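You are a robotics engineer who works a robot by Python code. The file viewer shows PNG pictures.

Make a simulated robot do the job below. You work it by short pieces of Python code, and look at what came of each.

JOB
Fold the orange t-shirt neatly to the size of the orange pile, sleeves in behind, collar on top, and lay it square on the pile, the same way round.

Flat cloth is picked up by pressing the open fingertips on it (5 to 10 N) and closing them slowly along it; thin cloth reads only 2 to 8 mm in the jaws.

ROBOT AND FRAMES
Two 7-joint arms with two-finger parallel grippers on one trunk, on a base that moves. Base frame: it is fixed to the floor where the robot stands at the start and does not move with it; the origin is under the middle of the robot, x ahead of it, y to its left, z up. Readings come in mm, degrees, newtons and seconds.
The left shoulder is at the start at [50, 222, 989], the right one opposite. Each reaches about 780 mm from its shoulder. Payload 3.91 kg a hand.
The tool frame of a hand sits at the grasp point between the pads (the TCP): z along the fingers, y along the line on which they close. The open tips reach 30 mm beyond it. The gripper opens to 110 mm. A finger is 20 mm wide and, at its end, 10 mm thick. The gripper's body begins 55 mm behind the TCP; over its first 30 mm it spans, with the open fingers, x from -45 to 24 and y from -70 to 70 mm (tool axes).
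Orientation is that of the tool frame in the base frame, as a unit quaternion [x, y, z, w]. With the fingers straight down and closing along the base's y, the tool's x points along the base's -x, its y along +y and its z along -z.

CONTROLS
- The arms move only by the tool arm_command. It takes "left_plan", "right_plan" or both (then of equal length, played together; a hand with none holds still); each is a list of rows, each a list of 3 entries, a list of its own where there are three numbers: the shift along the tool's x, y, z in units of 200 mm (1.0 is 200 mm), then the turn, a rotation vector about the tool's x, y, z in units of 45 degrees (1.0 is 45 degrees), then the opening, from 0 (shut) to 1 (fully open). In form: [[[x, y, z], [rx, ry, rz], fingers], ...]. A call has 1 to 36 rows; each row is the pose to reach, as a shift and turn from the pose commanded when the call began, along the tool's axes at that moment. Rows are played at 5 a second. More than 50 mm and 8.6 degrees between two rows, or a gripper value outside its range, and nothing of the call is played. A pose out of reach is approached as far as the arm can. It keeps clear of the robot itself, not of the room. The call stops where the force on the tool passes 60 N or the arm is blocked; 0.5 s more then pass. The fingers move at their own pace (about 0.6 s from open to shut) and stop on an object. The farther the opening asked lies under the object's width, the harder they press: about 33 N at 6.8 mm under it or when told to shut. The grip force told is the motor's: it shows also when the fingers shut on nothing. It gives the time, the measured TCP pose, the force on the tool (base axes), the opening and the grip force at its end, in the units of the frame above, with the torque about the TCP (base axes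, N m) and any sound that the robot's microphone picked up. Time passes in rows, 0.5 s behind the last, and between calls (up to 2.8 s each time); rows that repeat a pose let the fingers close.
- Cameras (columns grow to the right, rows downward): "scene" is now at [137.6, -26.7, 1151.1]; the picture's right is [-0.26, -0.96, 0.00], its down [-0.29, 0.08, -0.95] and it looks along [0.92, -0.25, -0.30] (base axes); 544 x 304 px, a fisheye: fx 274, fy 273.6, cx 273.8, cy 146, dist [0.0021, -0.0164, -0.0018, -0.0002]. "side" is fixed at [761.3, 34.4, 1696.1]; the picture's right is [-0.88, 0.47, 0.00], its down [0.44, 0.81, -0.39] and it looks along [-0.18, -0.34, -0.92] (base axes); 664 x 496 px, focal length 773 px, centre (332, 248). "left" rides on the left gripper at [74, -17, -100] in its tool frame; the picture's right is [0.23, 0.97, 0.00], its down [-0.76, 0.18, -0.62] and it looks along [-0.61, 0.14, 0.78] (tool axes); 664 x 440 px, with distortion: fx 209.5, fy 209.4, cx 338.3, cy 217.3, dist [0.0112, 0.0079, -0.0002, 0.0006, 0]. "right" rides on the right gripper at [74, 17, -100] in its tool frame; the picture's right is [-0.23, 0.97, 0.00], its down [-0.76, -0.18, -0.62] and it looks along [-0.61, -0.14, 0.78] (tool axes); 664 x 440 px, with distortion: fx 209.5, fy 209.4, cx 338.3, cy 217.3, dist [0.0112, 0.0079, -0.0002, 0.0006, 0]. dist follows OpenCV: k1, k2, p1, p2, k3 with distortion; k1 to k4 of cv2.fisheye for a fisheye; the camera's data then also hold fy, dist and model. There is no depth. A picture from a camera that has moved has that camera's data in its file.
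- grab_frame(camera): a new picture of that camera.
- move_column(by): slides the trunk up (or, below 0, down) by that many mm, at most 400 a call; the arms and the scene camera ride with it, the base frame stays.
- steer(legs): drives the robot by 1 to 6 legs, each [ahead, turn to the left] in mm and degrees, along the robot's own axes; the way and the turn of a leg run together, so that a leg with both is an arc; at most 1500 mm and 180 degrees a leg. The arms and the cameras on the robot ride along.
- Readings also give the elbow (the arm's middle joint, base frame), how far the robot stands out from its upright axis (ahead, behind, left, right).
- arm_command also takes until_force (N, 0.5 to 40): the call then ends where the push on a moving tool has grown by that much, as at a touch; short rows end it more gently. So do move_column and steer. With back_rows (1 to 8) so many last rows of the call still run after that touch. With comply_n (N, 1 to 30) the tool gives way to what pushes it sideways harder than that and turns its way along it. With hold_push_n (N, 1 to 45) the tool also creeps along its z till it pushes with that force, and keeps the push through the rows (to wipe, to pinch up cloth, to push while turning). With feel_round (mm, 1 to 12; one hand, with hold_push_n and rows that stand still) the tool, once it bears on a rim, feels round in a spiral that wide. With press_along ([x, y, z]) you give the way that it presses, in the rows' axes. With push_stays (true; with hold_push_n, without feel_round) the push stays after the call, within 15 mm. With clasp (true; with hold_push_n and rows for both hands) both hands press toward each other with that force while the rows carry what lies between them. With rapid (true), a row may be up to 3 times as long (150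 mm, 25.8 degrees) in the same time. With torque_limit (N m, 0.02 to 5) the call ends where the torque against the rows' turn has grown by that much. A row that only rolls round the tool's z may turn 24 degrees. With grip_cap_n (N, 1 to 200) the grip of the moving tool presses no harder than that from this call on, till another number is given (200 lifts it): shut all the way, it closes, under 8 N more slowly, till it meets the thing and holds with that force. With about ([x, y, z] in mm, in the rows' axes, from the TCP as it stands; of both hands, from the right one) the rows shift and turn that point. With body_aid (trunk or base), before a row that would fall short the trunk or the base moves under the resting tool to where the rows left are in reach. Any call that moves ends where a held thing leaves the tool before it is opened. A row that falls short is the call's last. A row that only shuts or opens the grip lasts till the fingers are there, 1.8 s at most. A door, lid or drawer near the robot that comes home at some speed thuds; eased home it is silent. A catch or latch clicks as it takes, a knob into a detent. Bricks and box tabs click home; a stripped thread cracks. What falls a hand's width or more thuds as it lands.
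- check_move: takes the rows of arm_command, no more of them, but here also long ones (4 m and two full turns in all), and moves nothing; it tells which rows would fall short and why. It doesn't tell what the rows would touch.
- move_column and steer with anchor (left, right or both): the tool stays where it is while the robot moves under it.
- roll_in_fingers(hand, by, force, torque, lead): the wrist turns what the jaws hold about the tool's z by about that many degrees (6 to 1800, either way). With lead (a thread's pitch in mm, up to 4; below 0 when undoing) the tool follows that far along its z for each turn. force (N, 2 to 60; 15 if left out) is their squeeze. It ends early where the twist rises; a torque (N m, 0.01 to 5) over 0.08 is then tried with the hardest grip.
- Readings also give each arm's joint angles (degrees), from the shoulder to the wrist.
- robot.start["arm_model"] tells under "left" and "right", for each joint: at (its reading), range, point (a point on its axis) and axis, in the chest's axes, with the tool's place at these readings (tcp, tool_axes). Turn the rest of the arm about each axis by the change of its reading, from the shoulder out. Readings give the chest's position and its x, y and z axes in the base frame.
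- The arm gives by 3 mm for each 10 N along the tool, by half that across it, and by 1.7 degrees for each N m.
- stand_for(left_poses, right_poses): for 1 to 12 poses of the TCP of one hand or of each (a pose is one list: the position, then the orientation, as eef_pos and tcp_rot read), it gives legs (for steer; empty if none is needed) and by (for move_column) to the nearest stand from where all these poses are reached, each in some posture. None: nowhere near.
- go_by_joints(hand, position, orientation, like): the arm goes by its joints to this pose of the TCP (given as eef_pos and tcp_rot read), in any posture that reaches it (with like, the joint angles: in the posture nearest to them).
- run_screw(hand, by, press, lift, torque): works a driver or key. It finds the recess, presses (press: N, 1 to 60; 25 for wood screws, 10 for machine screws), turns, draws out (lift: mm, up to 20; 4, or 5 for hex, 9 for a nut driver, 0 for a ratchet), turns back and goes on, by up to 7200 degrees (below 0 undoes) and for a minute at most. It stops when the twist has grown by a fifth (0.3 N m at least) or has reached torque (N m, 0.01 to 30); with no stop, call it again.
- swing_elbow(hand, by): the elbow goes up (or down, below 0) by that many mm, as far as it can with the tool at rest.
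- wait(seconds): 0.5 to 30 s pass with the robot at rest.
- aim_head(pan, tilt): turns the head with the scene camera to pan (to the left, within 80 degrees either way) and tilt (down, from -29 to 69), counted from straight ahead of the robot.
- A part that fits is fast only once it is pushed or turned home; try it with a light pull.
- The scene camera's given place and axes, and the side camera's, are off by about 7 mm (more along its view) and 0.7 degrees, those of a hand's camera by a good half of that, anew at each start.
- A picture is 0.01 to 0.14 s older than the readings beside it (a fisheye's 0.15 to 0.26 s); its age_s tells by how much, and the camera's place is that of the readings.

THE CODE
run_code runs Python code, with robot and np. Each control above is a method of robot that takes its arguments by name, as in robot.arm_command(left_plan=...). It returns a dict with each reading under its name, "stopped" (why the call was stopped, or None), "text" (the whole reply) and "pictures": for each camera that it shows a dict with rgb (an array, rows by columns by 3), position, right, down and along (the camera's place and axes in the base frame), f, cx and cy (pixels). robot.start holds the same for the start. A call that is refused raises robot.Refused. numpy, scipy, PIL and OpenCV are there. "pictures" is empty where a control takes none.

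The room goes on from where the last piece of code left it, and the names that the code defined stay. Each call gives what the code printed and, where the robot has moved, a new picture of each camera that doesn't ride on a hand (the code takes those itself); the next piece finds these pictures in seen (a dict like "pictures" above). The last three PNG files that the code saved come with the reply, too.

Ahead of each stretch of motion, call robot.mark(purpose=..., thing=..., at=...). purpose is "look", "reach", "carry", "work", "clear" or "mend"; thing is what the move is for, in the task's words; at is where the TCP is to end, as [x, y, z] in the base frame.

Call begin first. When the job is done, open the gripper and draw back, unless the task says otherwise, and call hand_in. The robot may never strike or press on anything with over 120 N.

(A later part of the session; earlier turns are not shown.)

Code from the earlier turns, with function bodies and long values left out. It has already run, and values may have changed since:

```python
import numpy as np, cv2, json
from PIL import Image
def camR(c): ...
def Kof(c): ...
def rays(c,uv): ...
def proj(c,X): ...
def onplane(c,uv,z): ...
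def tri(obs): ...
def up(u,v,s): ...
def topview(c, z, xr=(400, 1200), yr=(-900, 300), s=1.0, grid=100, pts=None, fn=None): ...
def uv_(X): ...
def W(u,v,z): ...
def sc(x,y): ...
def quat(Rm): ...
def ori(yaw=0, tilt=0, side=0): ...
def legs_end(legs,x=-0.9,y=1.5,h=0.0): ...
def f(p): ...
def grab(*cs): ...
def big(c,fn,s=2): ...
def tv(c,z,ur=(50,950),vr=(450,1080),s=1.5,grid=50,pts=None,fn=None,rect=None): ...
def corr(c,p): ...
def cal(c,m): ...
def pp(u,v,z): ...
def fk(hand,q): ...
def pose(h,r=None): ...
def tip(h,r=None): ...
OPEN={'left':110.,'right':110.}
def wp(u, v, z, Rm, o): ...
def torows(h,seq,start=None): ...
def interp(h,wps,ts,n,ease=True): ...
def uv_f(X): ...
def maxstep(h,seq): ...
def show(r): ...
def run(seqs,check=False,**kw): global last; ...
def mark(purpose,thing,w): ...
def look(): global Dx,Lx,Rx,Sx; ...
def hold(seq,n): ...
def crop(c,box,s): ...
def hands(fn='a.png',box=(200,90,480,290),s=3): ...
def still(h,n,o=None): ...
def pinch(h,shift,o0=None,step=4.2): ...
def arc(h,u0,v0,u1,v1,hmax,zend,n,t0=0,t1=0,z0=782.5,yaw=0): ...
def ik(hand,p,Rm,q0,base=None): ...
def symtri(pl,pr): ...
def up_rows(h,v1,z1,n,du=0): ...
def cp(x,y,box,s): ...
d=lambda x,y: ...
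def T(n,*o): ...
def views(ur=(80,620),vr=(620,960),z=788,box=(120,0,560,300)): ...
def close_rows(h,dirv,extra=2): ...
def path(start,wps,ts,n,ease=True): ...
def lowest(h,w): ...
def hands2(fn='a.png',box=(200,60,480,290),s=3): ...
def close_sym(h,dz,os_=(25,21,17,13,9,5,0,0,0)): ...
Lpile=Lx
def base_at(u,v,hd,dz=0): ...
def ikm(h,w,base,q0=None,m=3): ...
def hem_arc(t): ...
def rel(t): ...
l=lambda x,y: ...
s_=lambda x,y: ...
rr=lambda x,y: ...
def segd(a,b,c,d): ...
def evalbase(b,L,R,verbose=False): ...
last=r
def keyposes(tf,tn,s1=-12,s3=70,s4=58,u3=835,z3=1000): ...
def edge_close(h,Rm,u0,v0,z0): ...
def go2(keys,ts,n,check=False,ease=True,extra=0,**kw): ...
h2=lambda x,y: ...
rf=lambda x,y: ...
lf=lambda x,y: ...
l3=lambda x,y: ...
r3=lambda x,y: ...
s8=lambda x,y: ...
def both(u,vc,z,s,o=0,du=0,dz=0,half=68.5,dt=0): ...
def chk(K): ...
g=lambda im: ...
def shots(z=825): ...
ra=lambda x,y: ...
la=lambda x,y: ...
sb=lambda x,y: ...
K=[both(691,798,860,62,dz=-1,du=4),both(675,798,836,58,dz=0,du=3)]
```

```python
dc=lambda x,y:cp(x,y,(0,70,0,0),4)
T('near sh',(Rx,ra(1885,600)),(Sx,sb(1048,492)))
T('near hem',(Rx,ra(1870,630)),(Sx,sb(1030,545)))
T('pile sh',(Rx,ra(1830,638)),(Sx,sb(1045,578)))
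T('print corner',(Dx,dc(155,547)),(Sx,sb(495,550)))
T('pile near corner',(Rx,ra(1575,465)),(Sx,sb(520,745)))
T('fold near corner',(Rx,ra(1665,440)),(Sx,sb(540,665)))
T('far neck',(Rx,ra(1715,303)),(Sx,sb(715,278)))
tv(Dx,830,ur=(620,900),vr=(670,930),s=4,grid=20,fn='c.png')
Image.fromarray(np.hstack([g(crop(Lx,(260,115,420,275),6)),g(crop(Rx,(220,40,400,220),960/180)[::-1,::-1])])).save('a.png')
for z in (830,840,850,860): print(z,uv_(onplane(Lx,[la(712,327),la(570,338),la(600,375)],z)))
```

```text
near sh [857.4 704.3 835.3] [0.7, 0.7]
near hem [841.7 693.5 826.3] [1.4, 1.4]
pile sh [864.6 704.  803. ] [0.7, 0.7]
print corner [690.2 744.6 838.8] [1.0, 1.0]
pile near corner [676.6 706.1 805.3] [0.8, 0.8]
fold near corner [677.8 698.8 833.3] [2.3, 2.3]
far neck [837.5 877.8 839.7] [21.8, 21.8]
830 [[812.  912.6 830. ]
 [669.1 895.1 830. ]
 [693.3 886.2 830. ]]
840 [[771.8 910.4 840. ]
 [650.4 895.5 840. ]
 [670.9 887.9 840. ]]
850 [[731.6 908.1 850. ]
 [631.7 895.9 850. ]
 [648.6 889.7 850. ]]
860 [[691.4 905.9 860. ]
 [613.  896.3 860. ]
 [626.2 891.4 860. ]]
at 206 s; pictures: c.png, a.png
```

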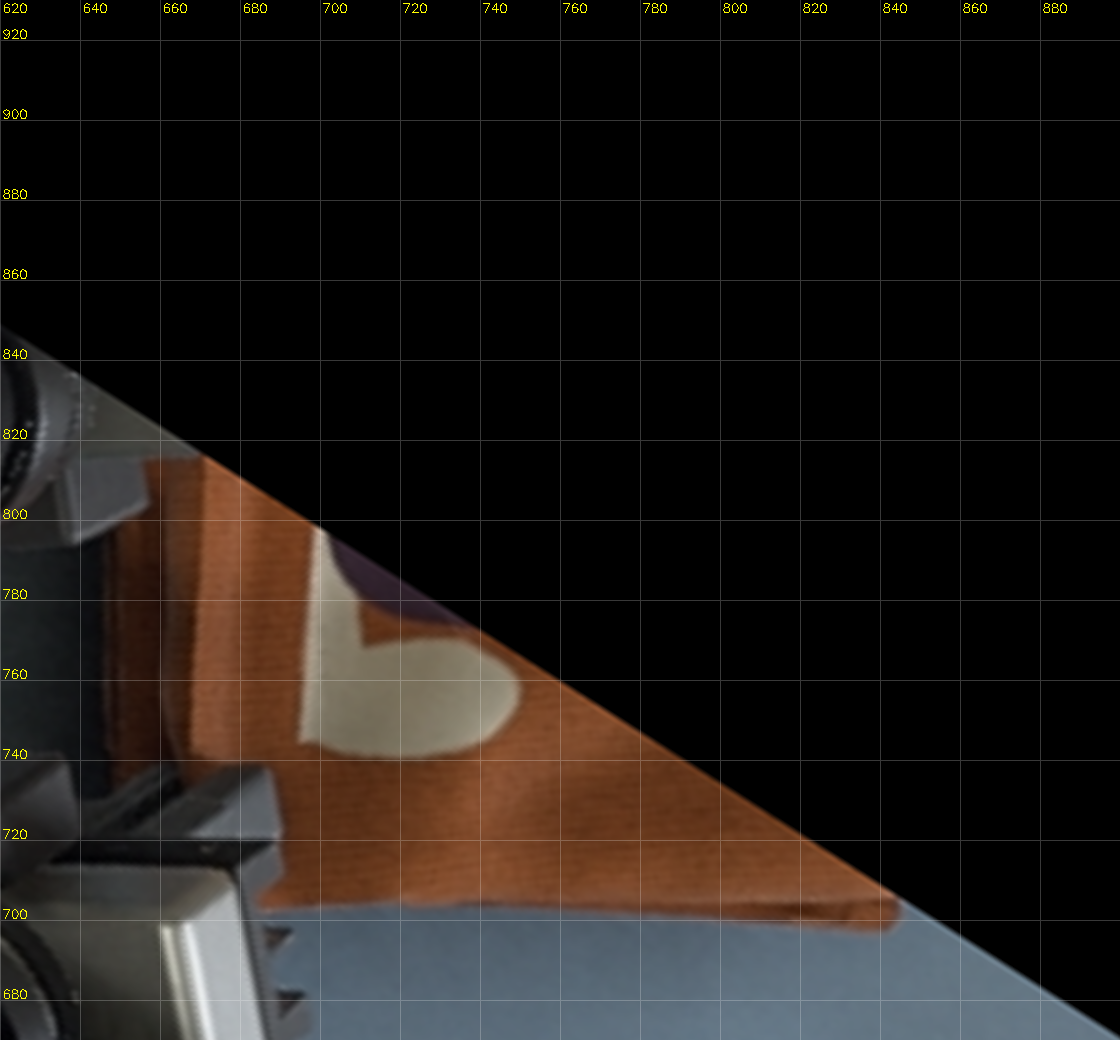

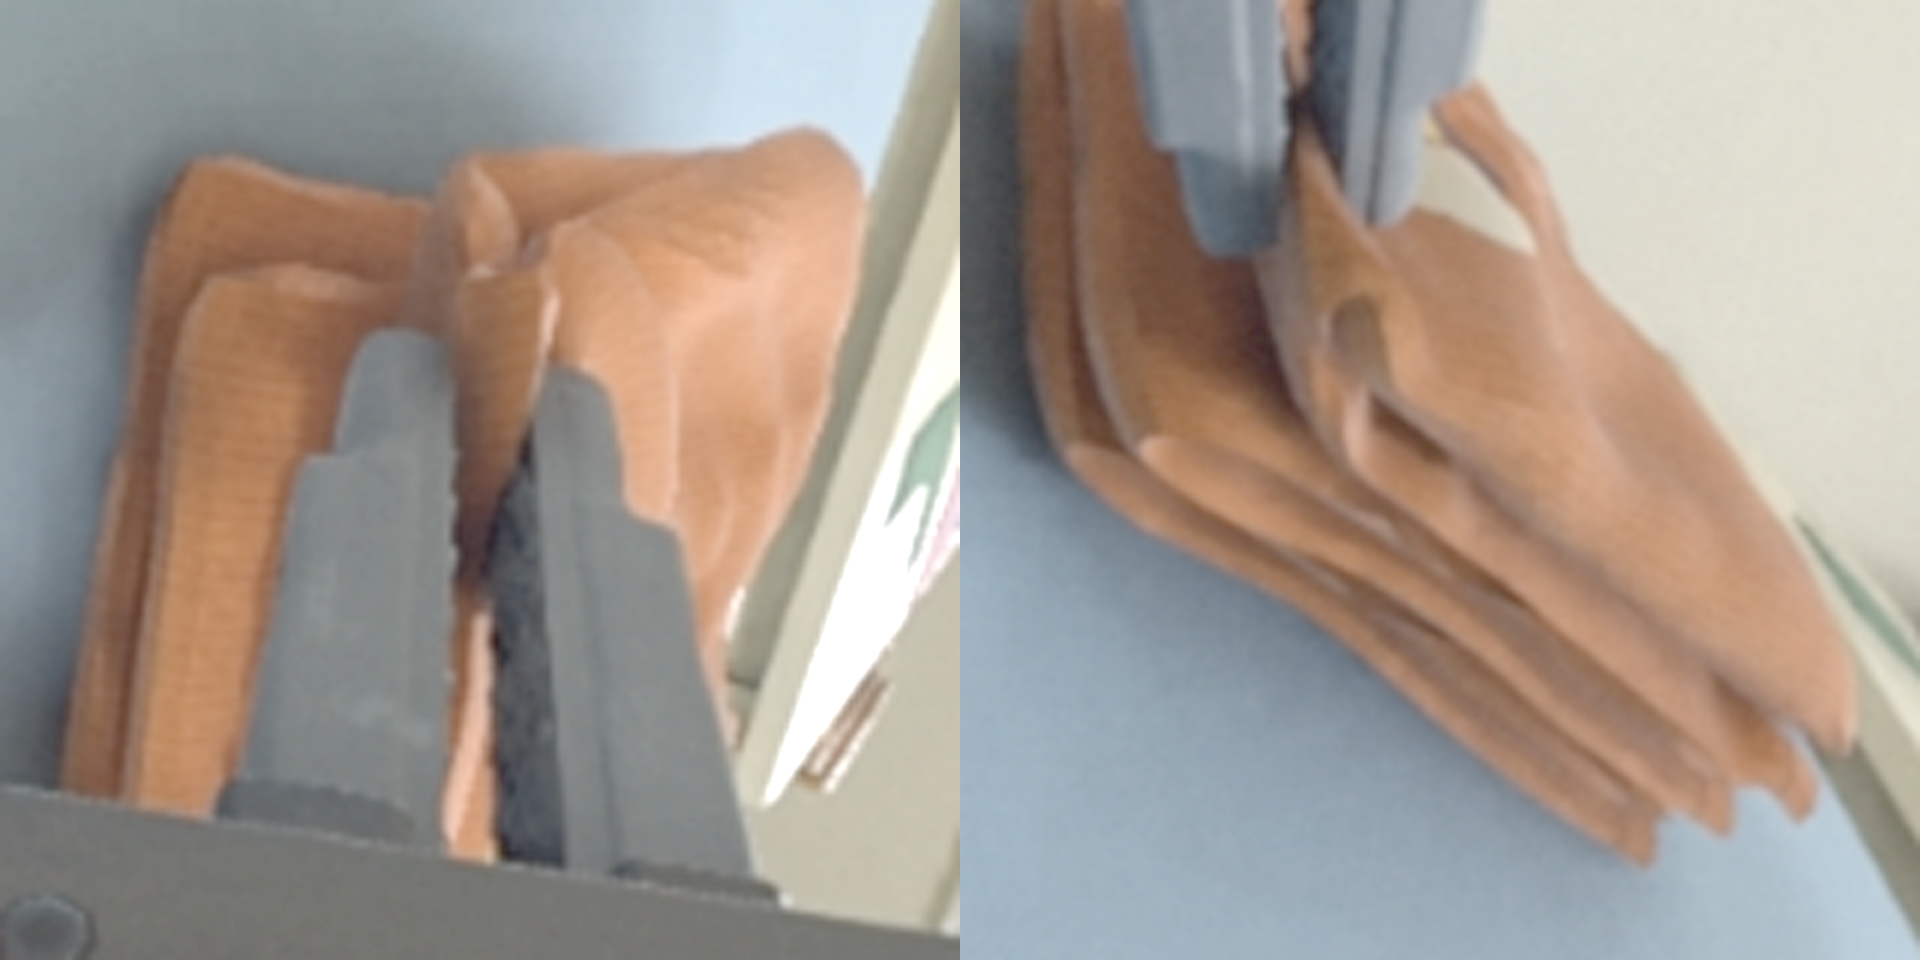

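```python
K=[both(677,796,832,58,o=0,du=3),both(680,796,836,58,o=22,du=3),both(677,796,837,58,o=24,du=3),both(650,796,846,58,o=24,du=2),both(625,796,880,50,o=24,du=0)]
ts=[.15,.33,.45,.72,1]
go2(K,ts,11,check=True,ease=False)
mark('clear','folded orange t-shirt on the pile',K[-1][0])
go2(K,ts,11,ease=False)
shots(832)
tv(Dx,830,ur=(620,900),vr=(670,930),s=3,grid=20,fn='c.png');
```

```text
left 11 [17.   2.6]
right 11 [16.7  2.6]
every row is in reach
t 209.1 stopped None
left tip [624.1 863.6 880. ] F [-4.2, 2.1, 0.2] w 22.8 g 0.1 q [115.0, 26.1, -123.0, 85.8, -72.0, 19.8, 84.9] elbow [ 206.1  693.2 1095. ]
right tip [624.8 727.8 880. ] F [-0.6, -0.5, 2.7] w 22.9 g 0.0 q [117.8, -5.0, -114.3, 90.0, -100.3, 100.8, -123.3] elbow [ 688.7  508.9 1119. ]
left joints allow a turn about the tool's z of [260.0, -150.0]
right joints allow a turn about the tool's z of [150.0, -50.0]
stops so far 1
at 209 s; pictures: scene, side, a.png, b.png, c.png
```

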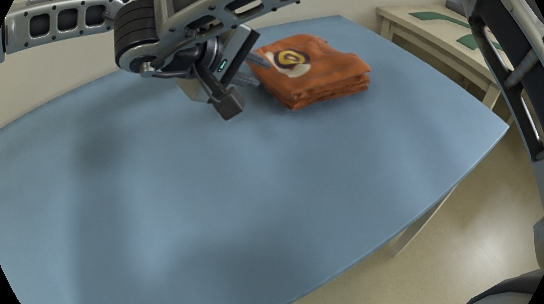

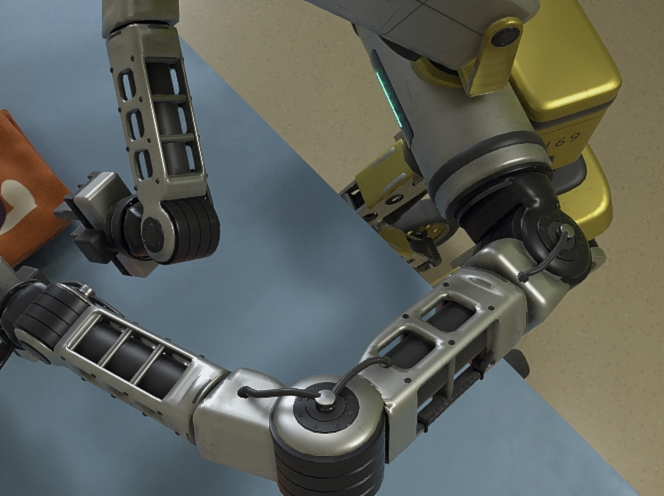

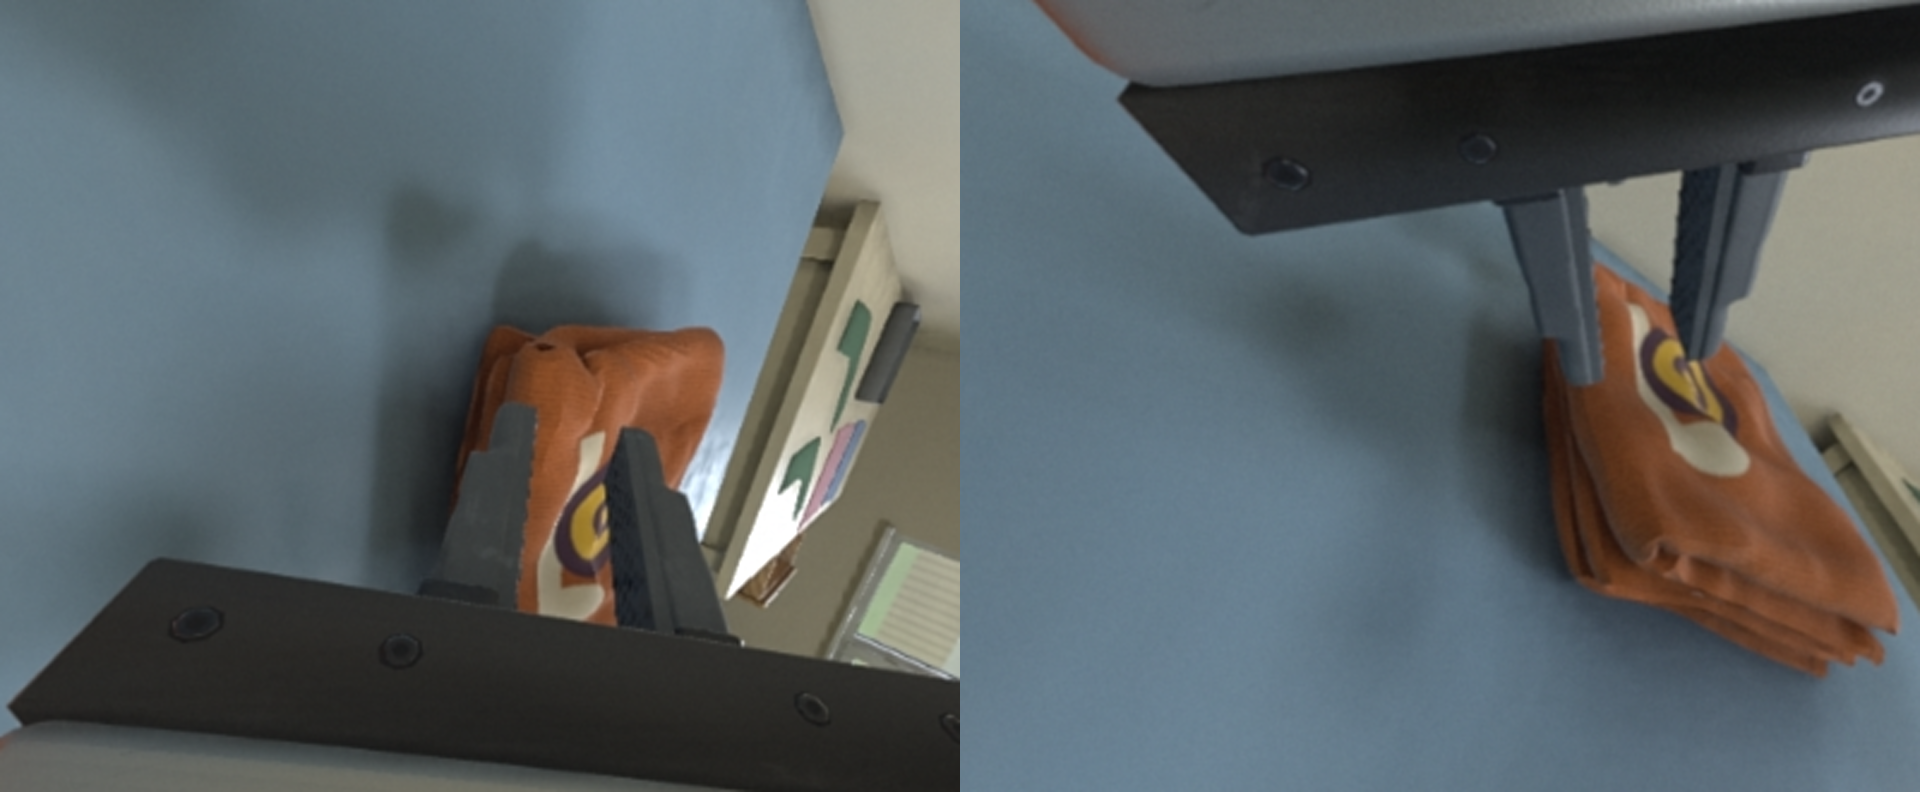

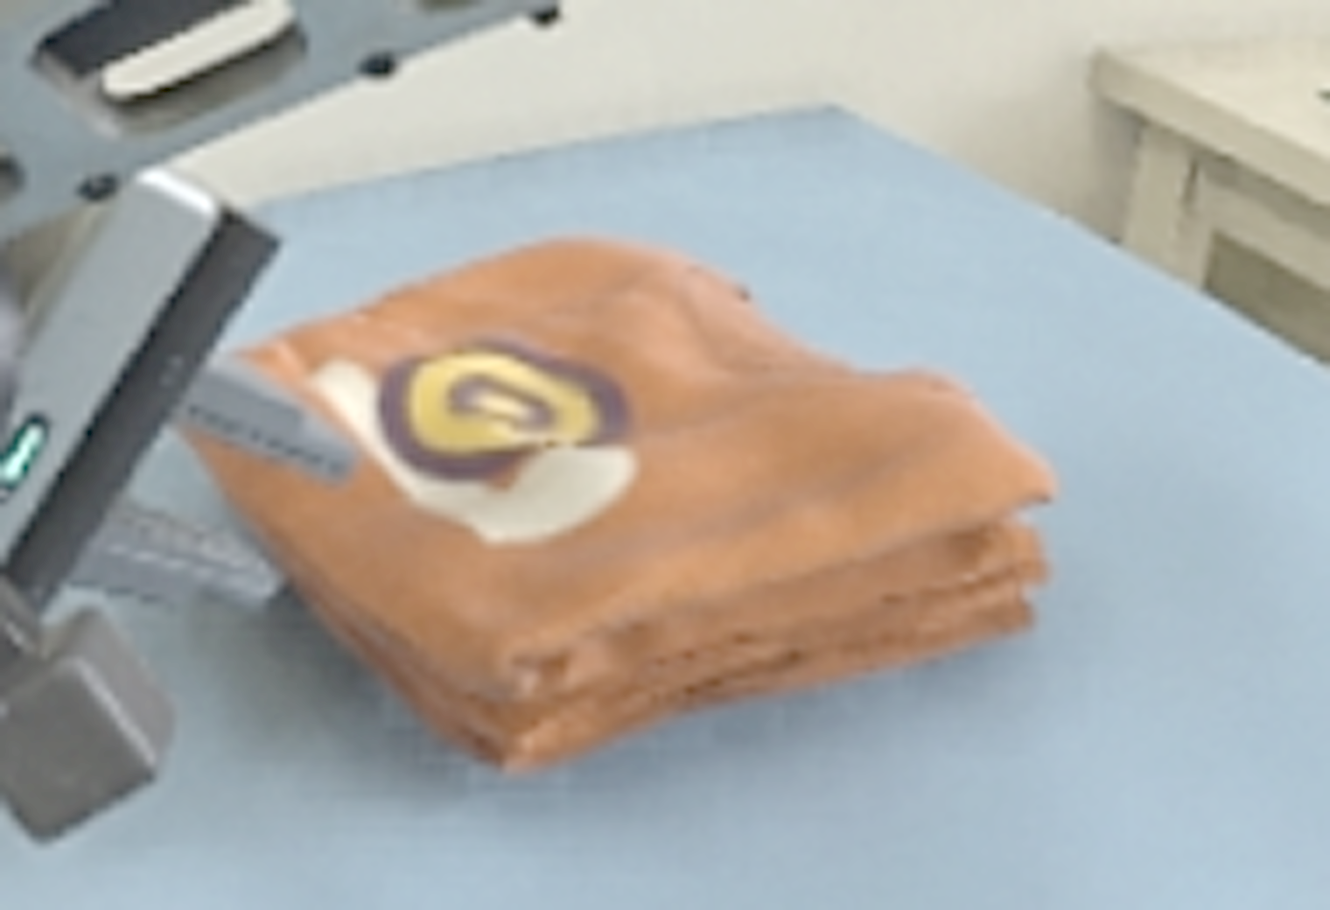

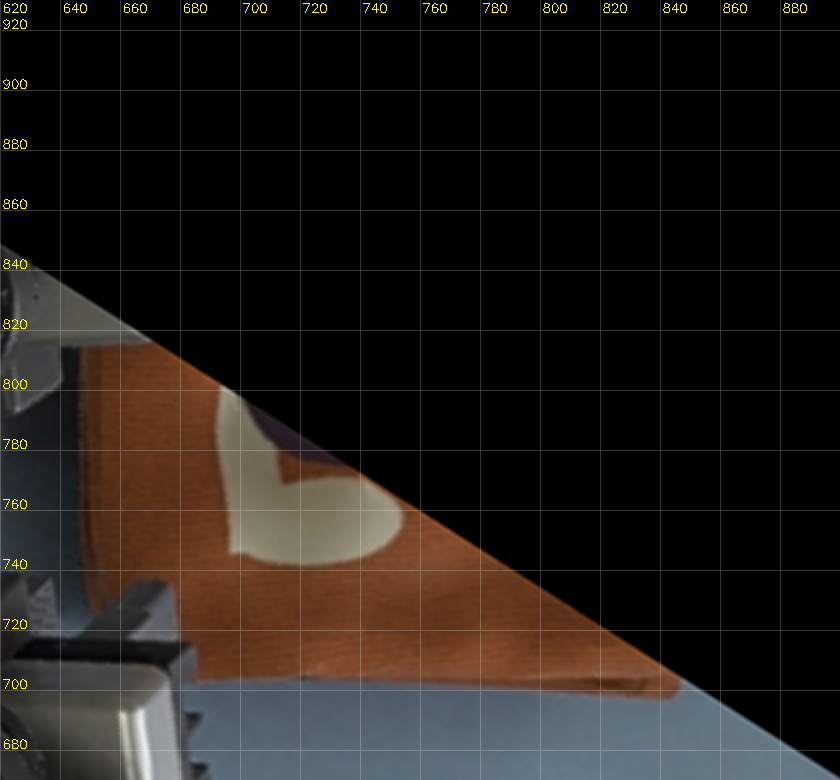

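```python
wl=wp(640,862,985,ori(180,12,28),90);wr=wp(770,615,975,ori(0,25,0),90)
sl=interp('left',[wl],[1],10);sr=interp('right',[wp(660,685,950,ori(0,21,30),55),wr],[.45,1],10)
run({'left':sl,'right':sr},check=True)
mark('clear','folded orange t-shirt on the pile',wr)
run({'left':sl,'right':sr})
def shots(z=835):
    look()
    Image.fromarray(np.hstack([g(crop(Lx,(260,70,480,270),4.2)),g(crop(Rx,(220,40,440,240),4.2)[::-1,::-1])])).save('a.png');Image.fromarray(g(crop(Sx,(230,10,400,125),7))).save('b.png')
    a=tv(Lx,z,ur=(620,920),vr=(660,940),s=3,grid=20);b=tv(Rx,z,ur=(620,920),vr=(660,940),s=3,grid=20)
    Image.fromarray(g(np.hstack([a,b]))).save('c.png')
shots()
```

```text
left 10 [14.6  2.9]
right 10 [31.3  7. ]
every row is in reach
t 211.6 stopped None
left tip [641.2 862.  984.5] F [-2.0, 2.1, -0.7] w 89.6 g 0.0 q [119.6, 7.2, -111.1, 50.0, -55.1, 66.9, 64.2] elbow [ 299.2  665.2 1130. ]
right tip [770.8 615.2 975.3] F [-0.2, 0.5, 1.5] w 89.9 g 0.1 q [123.2, 59.1, -92.6, 111.9, -77.5, 86.1, -147.6] elbow [ 909.7  286.4 1081. ]
left joints allow a turn about the tool's z of [240.0, -120.0]
right joints allow a turn about the tool's z of [320.0, -20.0]
stops so far 1
at 212 s; pictures: scene, side, a.png, b.png, c.png
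```

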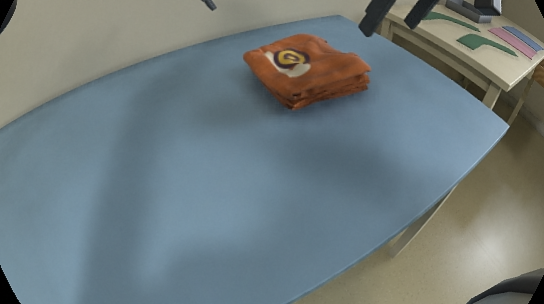

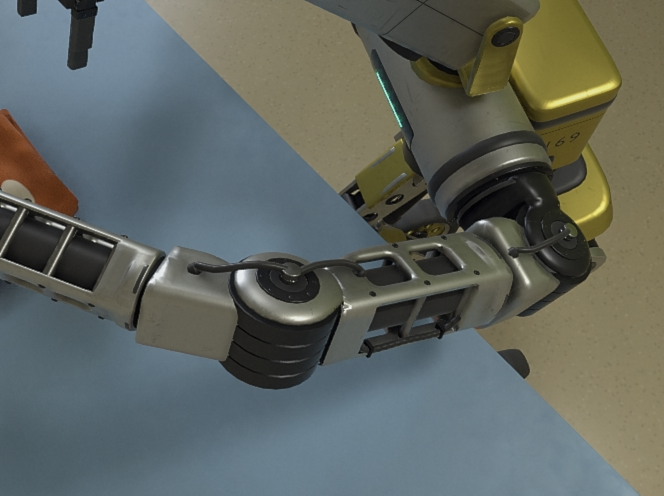

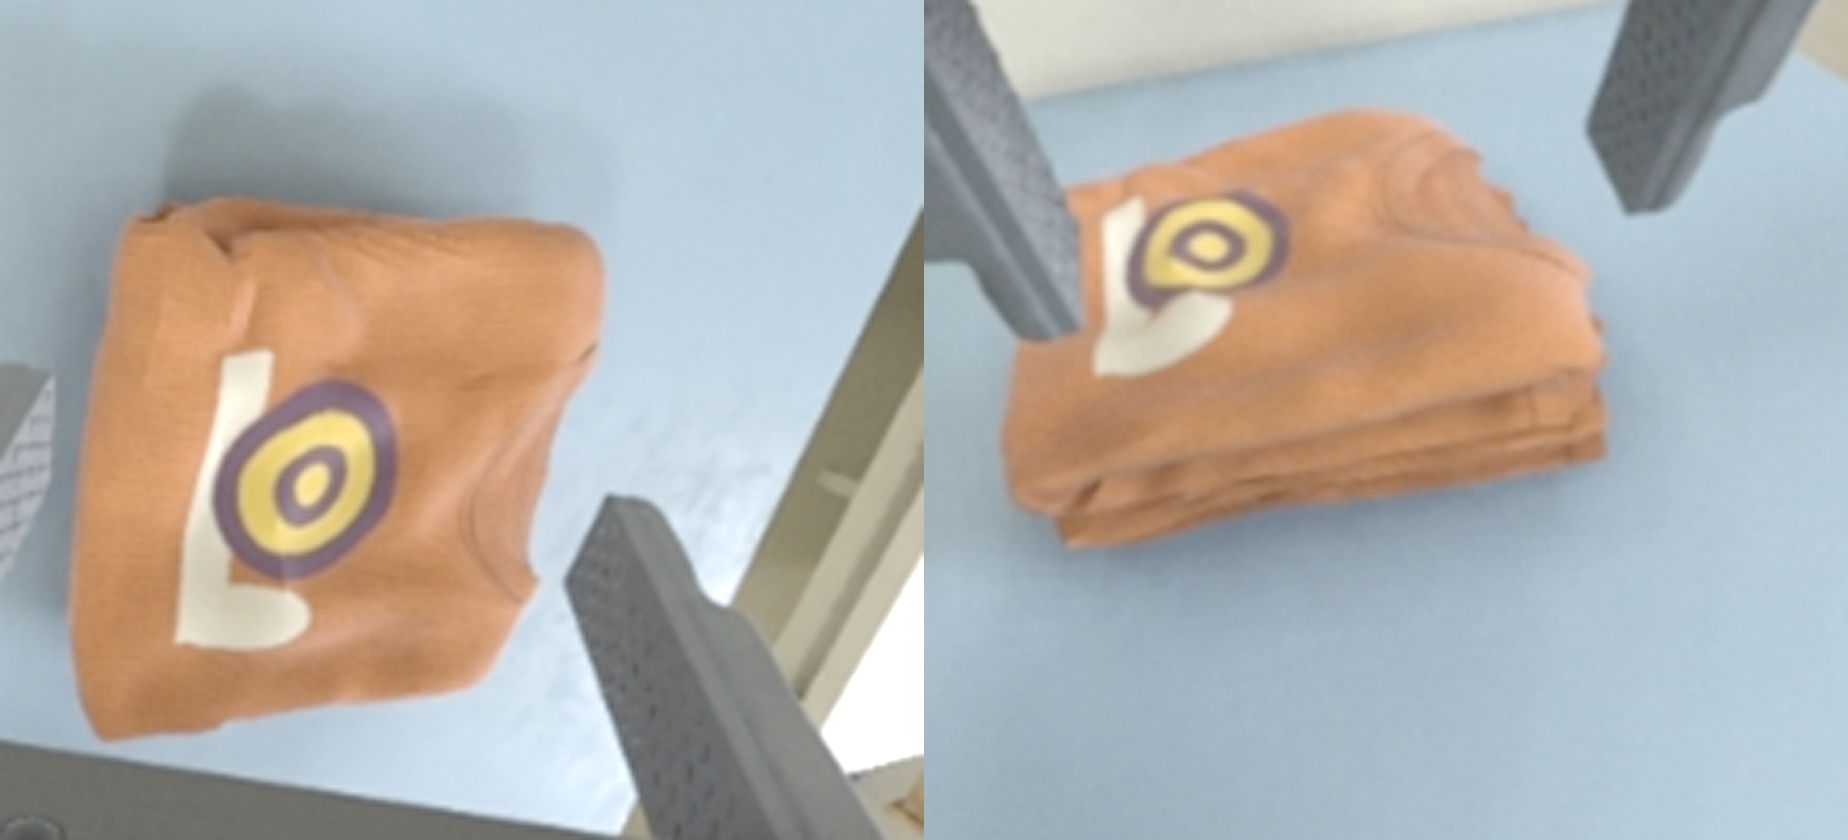

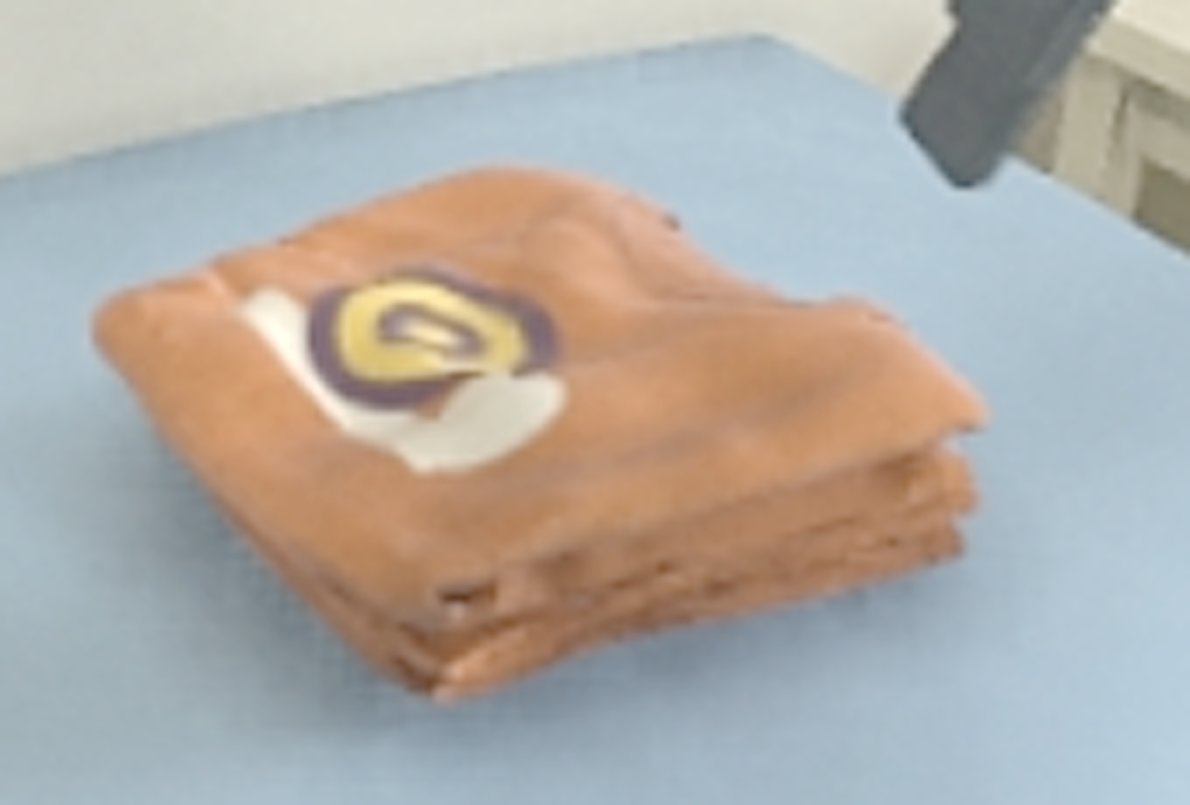

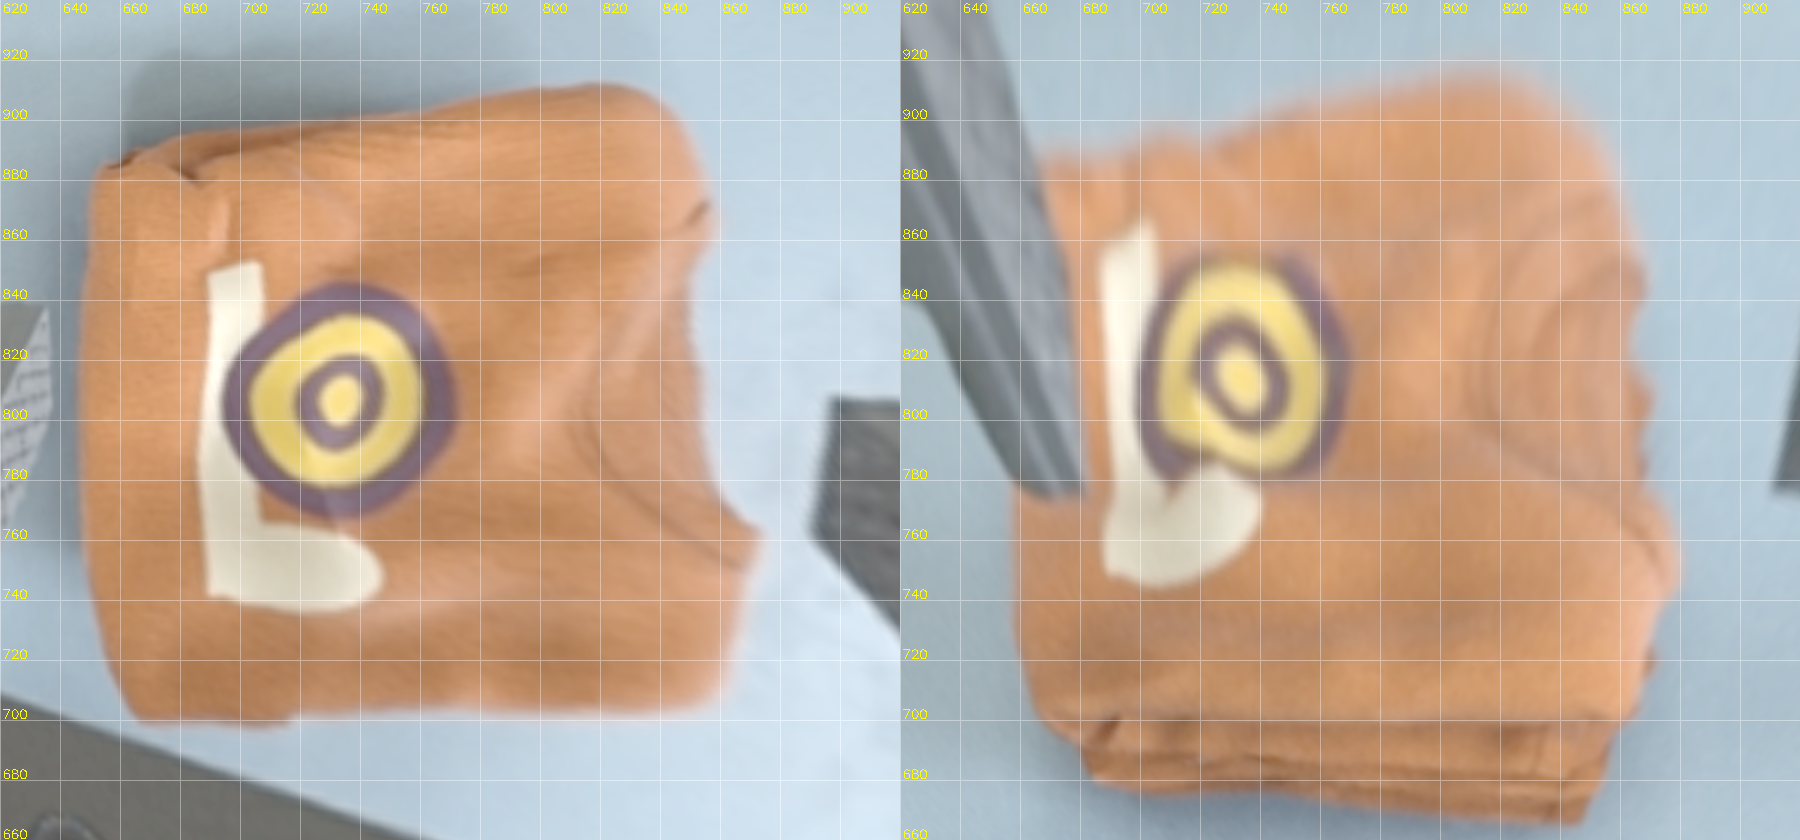

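```python
la=lambda x,y:cp(x,y,(260,70,0,0),4.2)
ra=lambda x,y:cp(1847-x,839-y,(220,40,0,0),4.2)
sb=lambda x,y:cp(x,y,(230,10,0,0),7)
T('print centre',(Lx,la(311,488)),(Rx,ra(1208,245)))
T('print far corner',(Lx,la(270,352)),(Rx,ra(1140,200)))
T('print far corner2',(Lx,la(224,355)),(Rx,ra(1105,215)))
T('print near corner',(Lx,la(177,641)),(Rx,ra(1094,373)),(Sx,sb(412,470)))
T('near neck',(Lx,la(540,578)),(Rx,ra(1590,270)))
T('front neck',(Lx,la(468,520)),(Rx,ra(1383,195)))
T('far neck',(Lx,la(595,348)),(Rx,ra(1440,132)))
T('near sh',(Lx,la(482,683)),(Rx,ra(1600,362)),(Sx,sb(985,420)))
T('near fold corner',(Lx,la(103,738)),(Rx,ra(1030,500)),(Sx,sb(430,620)))
T('far fold corner',(Lx,la(130,222)),(Sx,sb(100,320)))
# dense height by sweeping planes between the left and scene/right cameras is poor on plain cloth; show old pile outline instead
a=tv(Lpile,812,ur=(620,920),vr=(660,940),s=3,grid=20);b=tv(Lx,830,ur=(620,920),vr=(660,940),s=3,grid=20)
Image.fromarray(g(np.hstack([a,b]))).save('c.png')
Image.fromarray(g(crop(Lx,(270,100,420,260),8))).save('a.png')
print(uv_(Lx['position']),uv_(Rx['position']),uv_(Lpile['position']))
```

```text
print centre [732.9 806.9 839.4] [1.7, 1.7]
print far corner [704.3 853.4 839.8] [1.0, 1.0]
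print far corner2 [688.3 850.  837.9] [0.3, 0.3]
print near corner [688.5 745.7 840.5] [0.9, 1.7, 1.7]
near neck [886.  758.4 824.9] [0.5, 0.5]
front neck [807.7 799.4 849.9] [4.4, 4.4]
far neck [856.6 871.2 835.3] [0.6, 0.6]
near sh [862.3 704.5 833.5] [0.9, 1.9, 2.0]
near fold corner [667.9 700.8 831.8] [2.0, 3.0, 2.7]
far fold corner [656.8 882.2 832.9] [2.6, 2.6]
[[ 559.1  903.9 1100.5]] [[ 753.   491.2 1063.4]] [[ 534.8  809.7 1040.5]]
at 212 s; pictures: c.png, a.png
```

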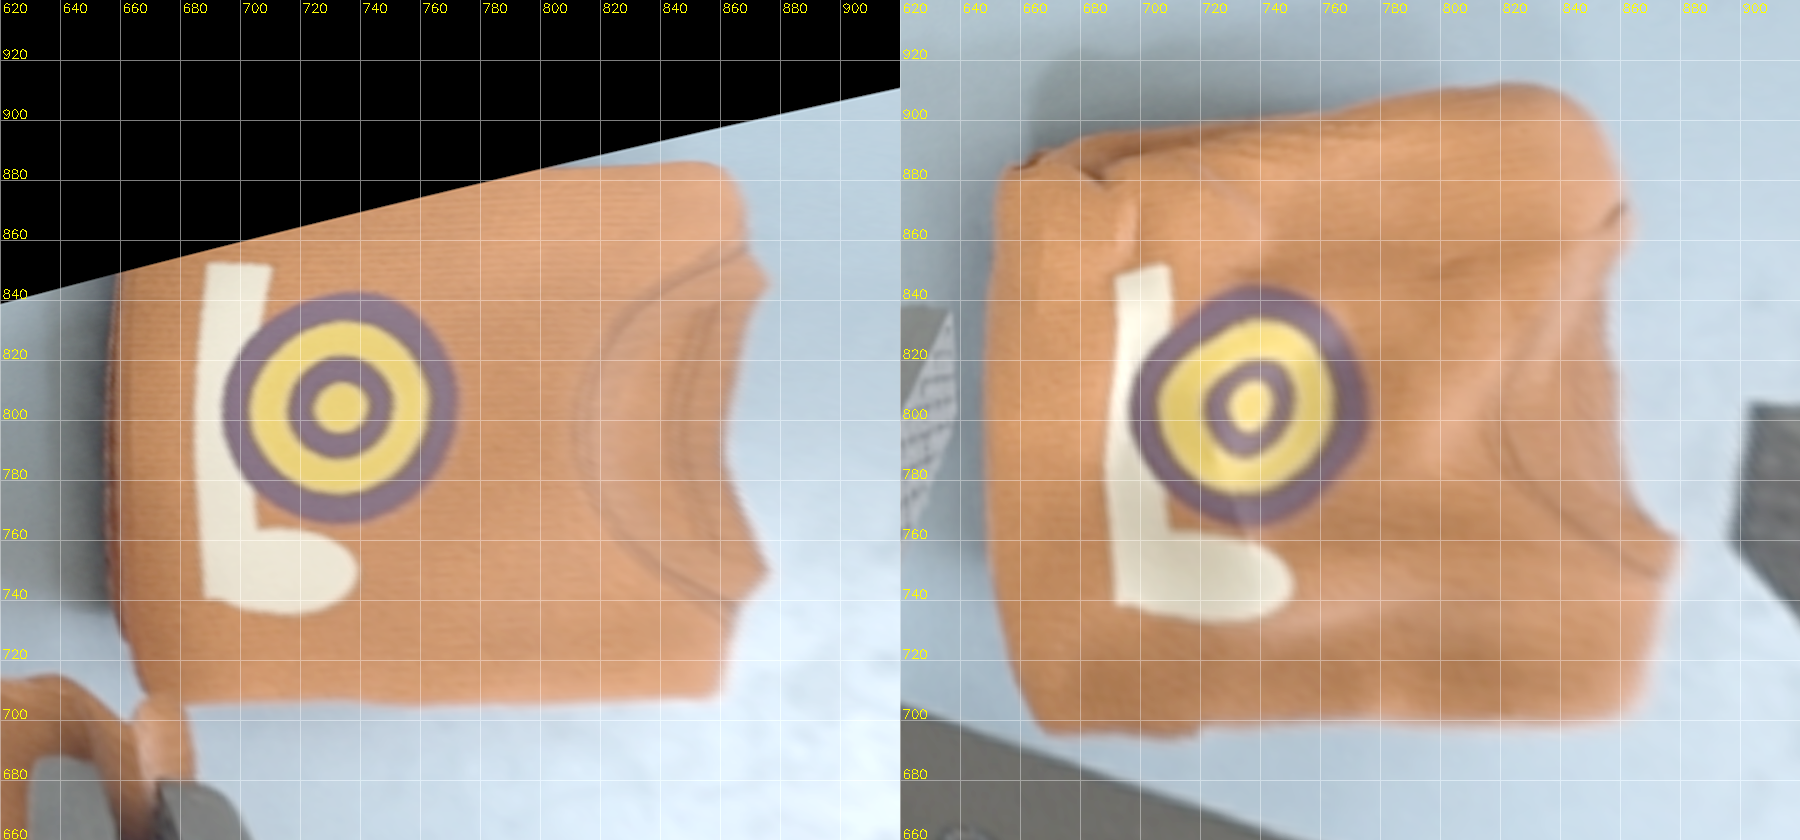

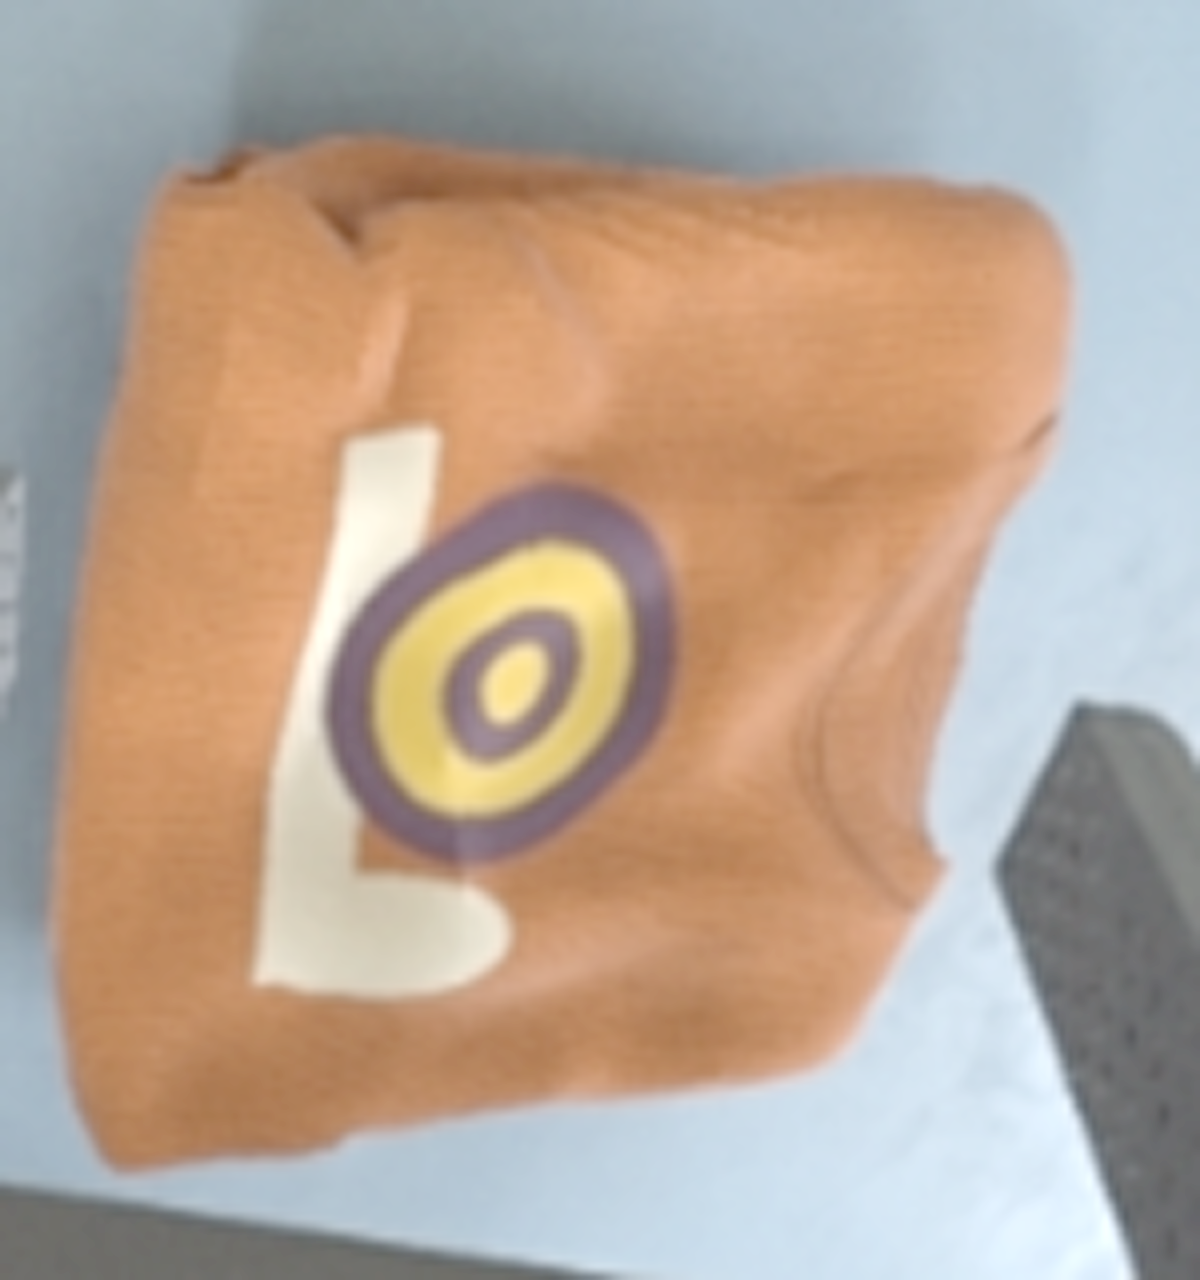

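```python
for hd in (0,6,12,16):
    b=base_at(405.4,284.5,hd)
    for tl in (4,10,16):
        q=None;out=[]
        for w in (wp(800,935,885,ori(0,tl,0),52),wp(800,932,814,ori(0,tl,0),52),wp(800,897,814,ori(0,tl,0),52)):
            q,e,p=ikm('right',w,b,q);out.append((e,int(q[3]),int(q[6])))
        print(hd,tl,out,np.round(q),np.round(p[1:]).tolist())
print(robot.check_move(right_plan=torows('right',[wp(800,880,900,ori(0,35,0),52),wp(800,932,814,ori(0,35,0),52)]))['text'])
```

```text
0 4 [(46.7, 38, -168), (39.1, 40, -168), (21.4, 47, -168)] [  96.   40.  -93.   48.  -90.   87. -169.] [[803.0, 574.0, 1013.0], [785.0, 862.0, 1031.0]]
0 10 [(33.7, 42, -168), (26.6, 44, -168), (10.4, 52, -168)] [  96.   43.  -93.   53.  -90.   82. -169.] [[818.0, 563.0, 1012.0], [792.0, 850.0, 1029.0]]
0 16 [(21.6, 46, -168), (15.0, 49, -168), (0.5, 58, -168)] [  96.   47.  -94.   58.  -90.   77. -169.] [[833.0, 550.0, 1010.0], [800.0, 836.0, 1025.0]]
6 4 [(36.9, 43, -168), (29.5, 45, -168), (13.2, 52, -168)] [  97.   50.  -93.   53.  -90.   89. -169.] [[814.0, 584.0, 1011.0], [790.0, 870.0, 1032.0]]
6 10 [(24.8, 47, -168), (18.0, 49, -168), (3.3, 58, -168)] [  97.   54.  -93.   58.  -90.   84. -169.] [[829.0, 570.0, 1010.0], [797.0, 856.0, 1030.0]]
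6 16 [(13.7, 52, -168), (7.6, 55, -168), (0.0, 66, -166)] [  98.   59.  -96.   66.  -90.   77. -166.] [[846.0, 552.0, 1011.0], [800.0, 836.0, 1026.0]]
12 4 [(29.2, 47, -168), (22.2, 50, -168), (7.4, 58, -168)] [  98.   61.  -94.   58.  -90.   90. -169.] [[823.0, 590.0, 1009.0], [794.0, 876.0, 1033.0]]
12 10 [(18.1, 52, -168), (11.8, 55, -168), (0.0, 64, -168)] [ 100.   65.  -96.   65.  -89.   84. -168.] [[838.0, 573.0, 1010.0], [800.0, 859.0, 1031.0]]
12 16 [(8.1, 57, -168), (2.4, 60, -168), (0.0, 72, -164)] [ 100.   70.  -97.   73.  -91.   78. -165.] [[854.0, 553.0, 1008.0], [800.0, 836.0, 1026.0]]
16 4 [(25.3, 50, -168), (18.7, 53, -168), (4.9, 61, -168)] [  99.   68.  -95.   62.  -90.   91. -169.] [[827.0, 592.0, 1008.0], [796.0, 878.0, 1033.0]]
16 10 [(14.9, 55, -168), (9.0, 58, -168), (0.0, 68, -167)] [ 102.   72.  -98.   69.  -90.   85. -168.] [[842.0, 574.0, 1008.0], [800.0, 859.0, 1031.0]]
16 16 [(5.6, 61, -168), (0.3, 64, -168), (0.0, 76, -164)] [ 103.   77.  -99.   76.  -92.   78. -164.] [[856.0, 554.0, 1005.0], [800.0, 836.0, 1026.0]]
right hand would fall short: row 2 (row 2: joint 7 at its end (1 is at the shoulder); short by 76.0 mm and 0.0 degrees; another posture of the arm reaches the last pose; with body_aid the robot looks for a place from which the rows are in reach)
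at 212 s; pictures: scene, side
```

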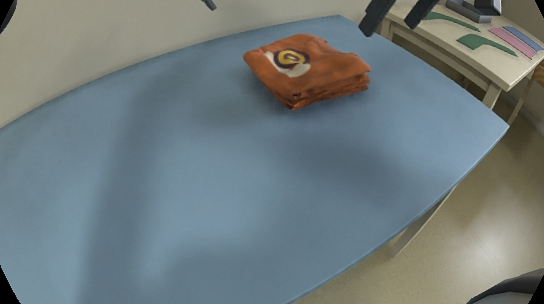

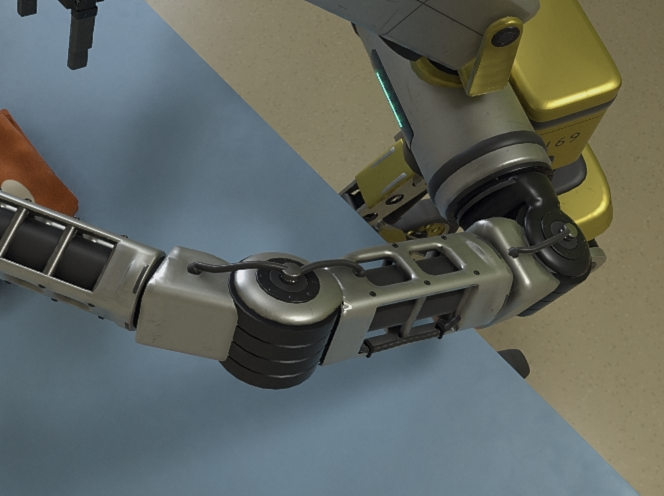

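```python
print(tip('left'),tip('right'),OPEN,last['robot x, y, heading'])
q0=np.array(last['right_joint angles'],float);q0[6]+=150
for hd in (0,6,12,16):
    b=base_at(405.4,284.5,hd)
    for tl in (4,9,14):
        q=q0;out=[]
        for w in (wp(800,932,880,ori(180,tl,0),52),wp(800,932,814,ori(180,tl,0),52),wp(800,897,814,ori(180,tl,0),52)):
            q,e,p=ikm('right',w,b,q);out.append((e,int(q[3])))
        print(hd,tl,out,np.round(q),np.round(p[1:]).tolist())
```

```text
[641.2 862.  984.5] [770.8 615.2 975.3] {'left': np.float64(90.0), 'right': np.float64(90.0)} [370.6, -329.4, -8.8]
0 4 [(24.3, 20), (18.3, 20), (0.0, 30)] [ 107.   27. -144.   31.  -42.   79.   -7.] [[751.0, 598.0, 1054.0], [800.0, 882.0, 1034.0]]
0 9 [(11.0, 20), (4.9, 20), (0.0, 44)] [ 113.   32. -144.   44.  -46.   70.   -2.] [[776.0, 578.0, 1075.0], [800.0, 863.0, 1031.0]]
0 14 [(0.0, 24), (0.0, 33), (0.0, 54)] [ 100.   45. -101.   54.  -84.   77.    9.] [[824.0, 556.0, 1022.0], [800.0, 844.0, 1028.0]]
6 4 [(10.0, 20), (3.8, 20), (0.0, 45)] [ 113.   42. -137.   45.  -56.   77.    0.] [[784.0, 595.0, 1065.0], [800.0, 882.0, 1034.0]]
6 9 [(0.0, 26), (0.0, 34), (0.0, 55)] [ 101.   52. -102.   55.  -84.   82.    8.] [[822.0, 575.0, 1023.0], [800.0, 863.0, 1031.0]]
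6 14 [(0.0, 41), (0.0, 47), (0.0, 63)] [ 102.   57. -103.   63.  -86.   77.   12.] [[840.0, 558.0, 1023.0], [800.0, 844.0, 1028.0]]
12 4 [(0.0, 26), (0.0, 34), (0.0, 55)] [ 103.   59. -103.   55.  -84.   88.    7.] [[817.0, 594.0, 1021.0], [800.0, 882.0, 1034.0]]
12 9 [(0.0, 41), (0.0, 47), (0.0, 63)] [ 104.   64. -104.   63.  -85.   83.   11.] [[834.0, 576.0, 1021.0], [800.0, 863.0, 1031.0]]
12 14 [(0.0, 52), (0.0, 56), (0.0, 70)] [ 105.   68. -105.   70.  -88.   78.   14.] [[848.0, 559.0, 1019.0], [800.0, 844.0, 1028.0]]
16 4 [(0.0, 36), (0.0, 42), (0.0, 59)] [ 105.   67. -104.   60.  -85.   89.    9.] [[824.0, 594.0, 1019.0], [800.0, 882.0, 1034.0]]
16 9 [(0.0, 48), (0.0, 53), (0.0, 67)] [ 106.   71. -105.   67.  -87.   84.   12.] [[839.0, 577.0, 1016.0], [800.0, 863.0, 1031.0]]
16 14 [(0.0, 57), (0.0, 61), (0.0, 73)] [ 108.   75. -106.   74.  -90.   79.   15.] [[852.0, 560.0, 1013.0], [800.0, 844.0, 1028.0]]
at 212 s; pictures: none, as the robot has not moved
```

```python
GP=ori(180,7,0)
mark('reach','far edge of the folded orange t-shirt',wp(800,932,880,GP,52))
r=robot.steer(legs=[[0,35]]);last=r
print(r['stopped'],r['robot x, y, heading'],tip('left'),tip('right'))
wr=wp(800,934,885,GP,52)
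p0,Rm0=pose('right');t0=tip('right')
mid=wp((t0[0]+800)/2,(t0[1]+934)/2,955,ori(108,16,0),70)
sr=interp('right',[mid,wr],[.5,1],22)
run({'right':sr},check=True)
print(robot.check_move(right_plan=torows('right',[mid,wr,wp(800,932,814,GP,52),wp(800,893,814,GP,52)]))['text'])
```

```text
None [368.1, -330.7, 26.4] [266.  893.2 984.6] [514.1 765.6 975.1]
right 22 [20.2  8.8]
right hand would fall short: row 5, 6, 7, 8, 9, 10, 11, 12, 13, 14, 15, 16, 17, 18, 19, 20, 21, 22 (row 5: joint 7 at its end (1 is at the shoulder); short by 16.0 mm and 8.0 degrees; another posture of the arm reaches the last pose; with body_aid the robot looks for a place from which the rows are in reach)
right hand would fall short: row 1, 2, 3, 4 (row 1: joint 7 at its end (1 is at the shoulder); short by 121.0 mm and 57.0 degrees; another posture of the arm reaches the last pose; with body_aid the robot looks for a place from which the rows are in reach)
at 214 s; pictures: scene, side
```

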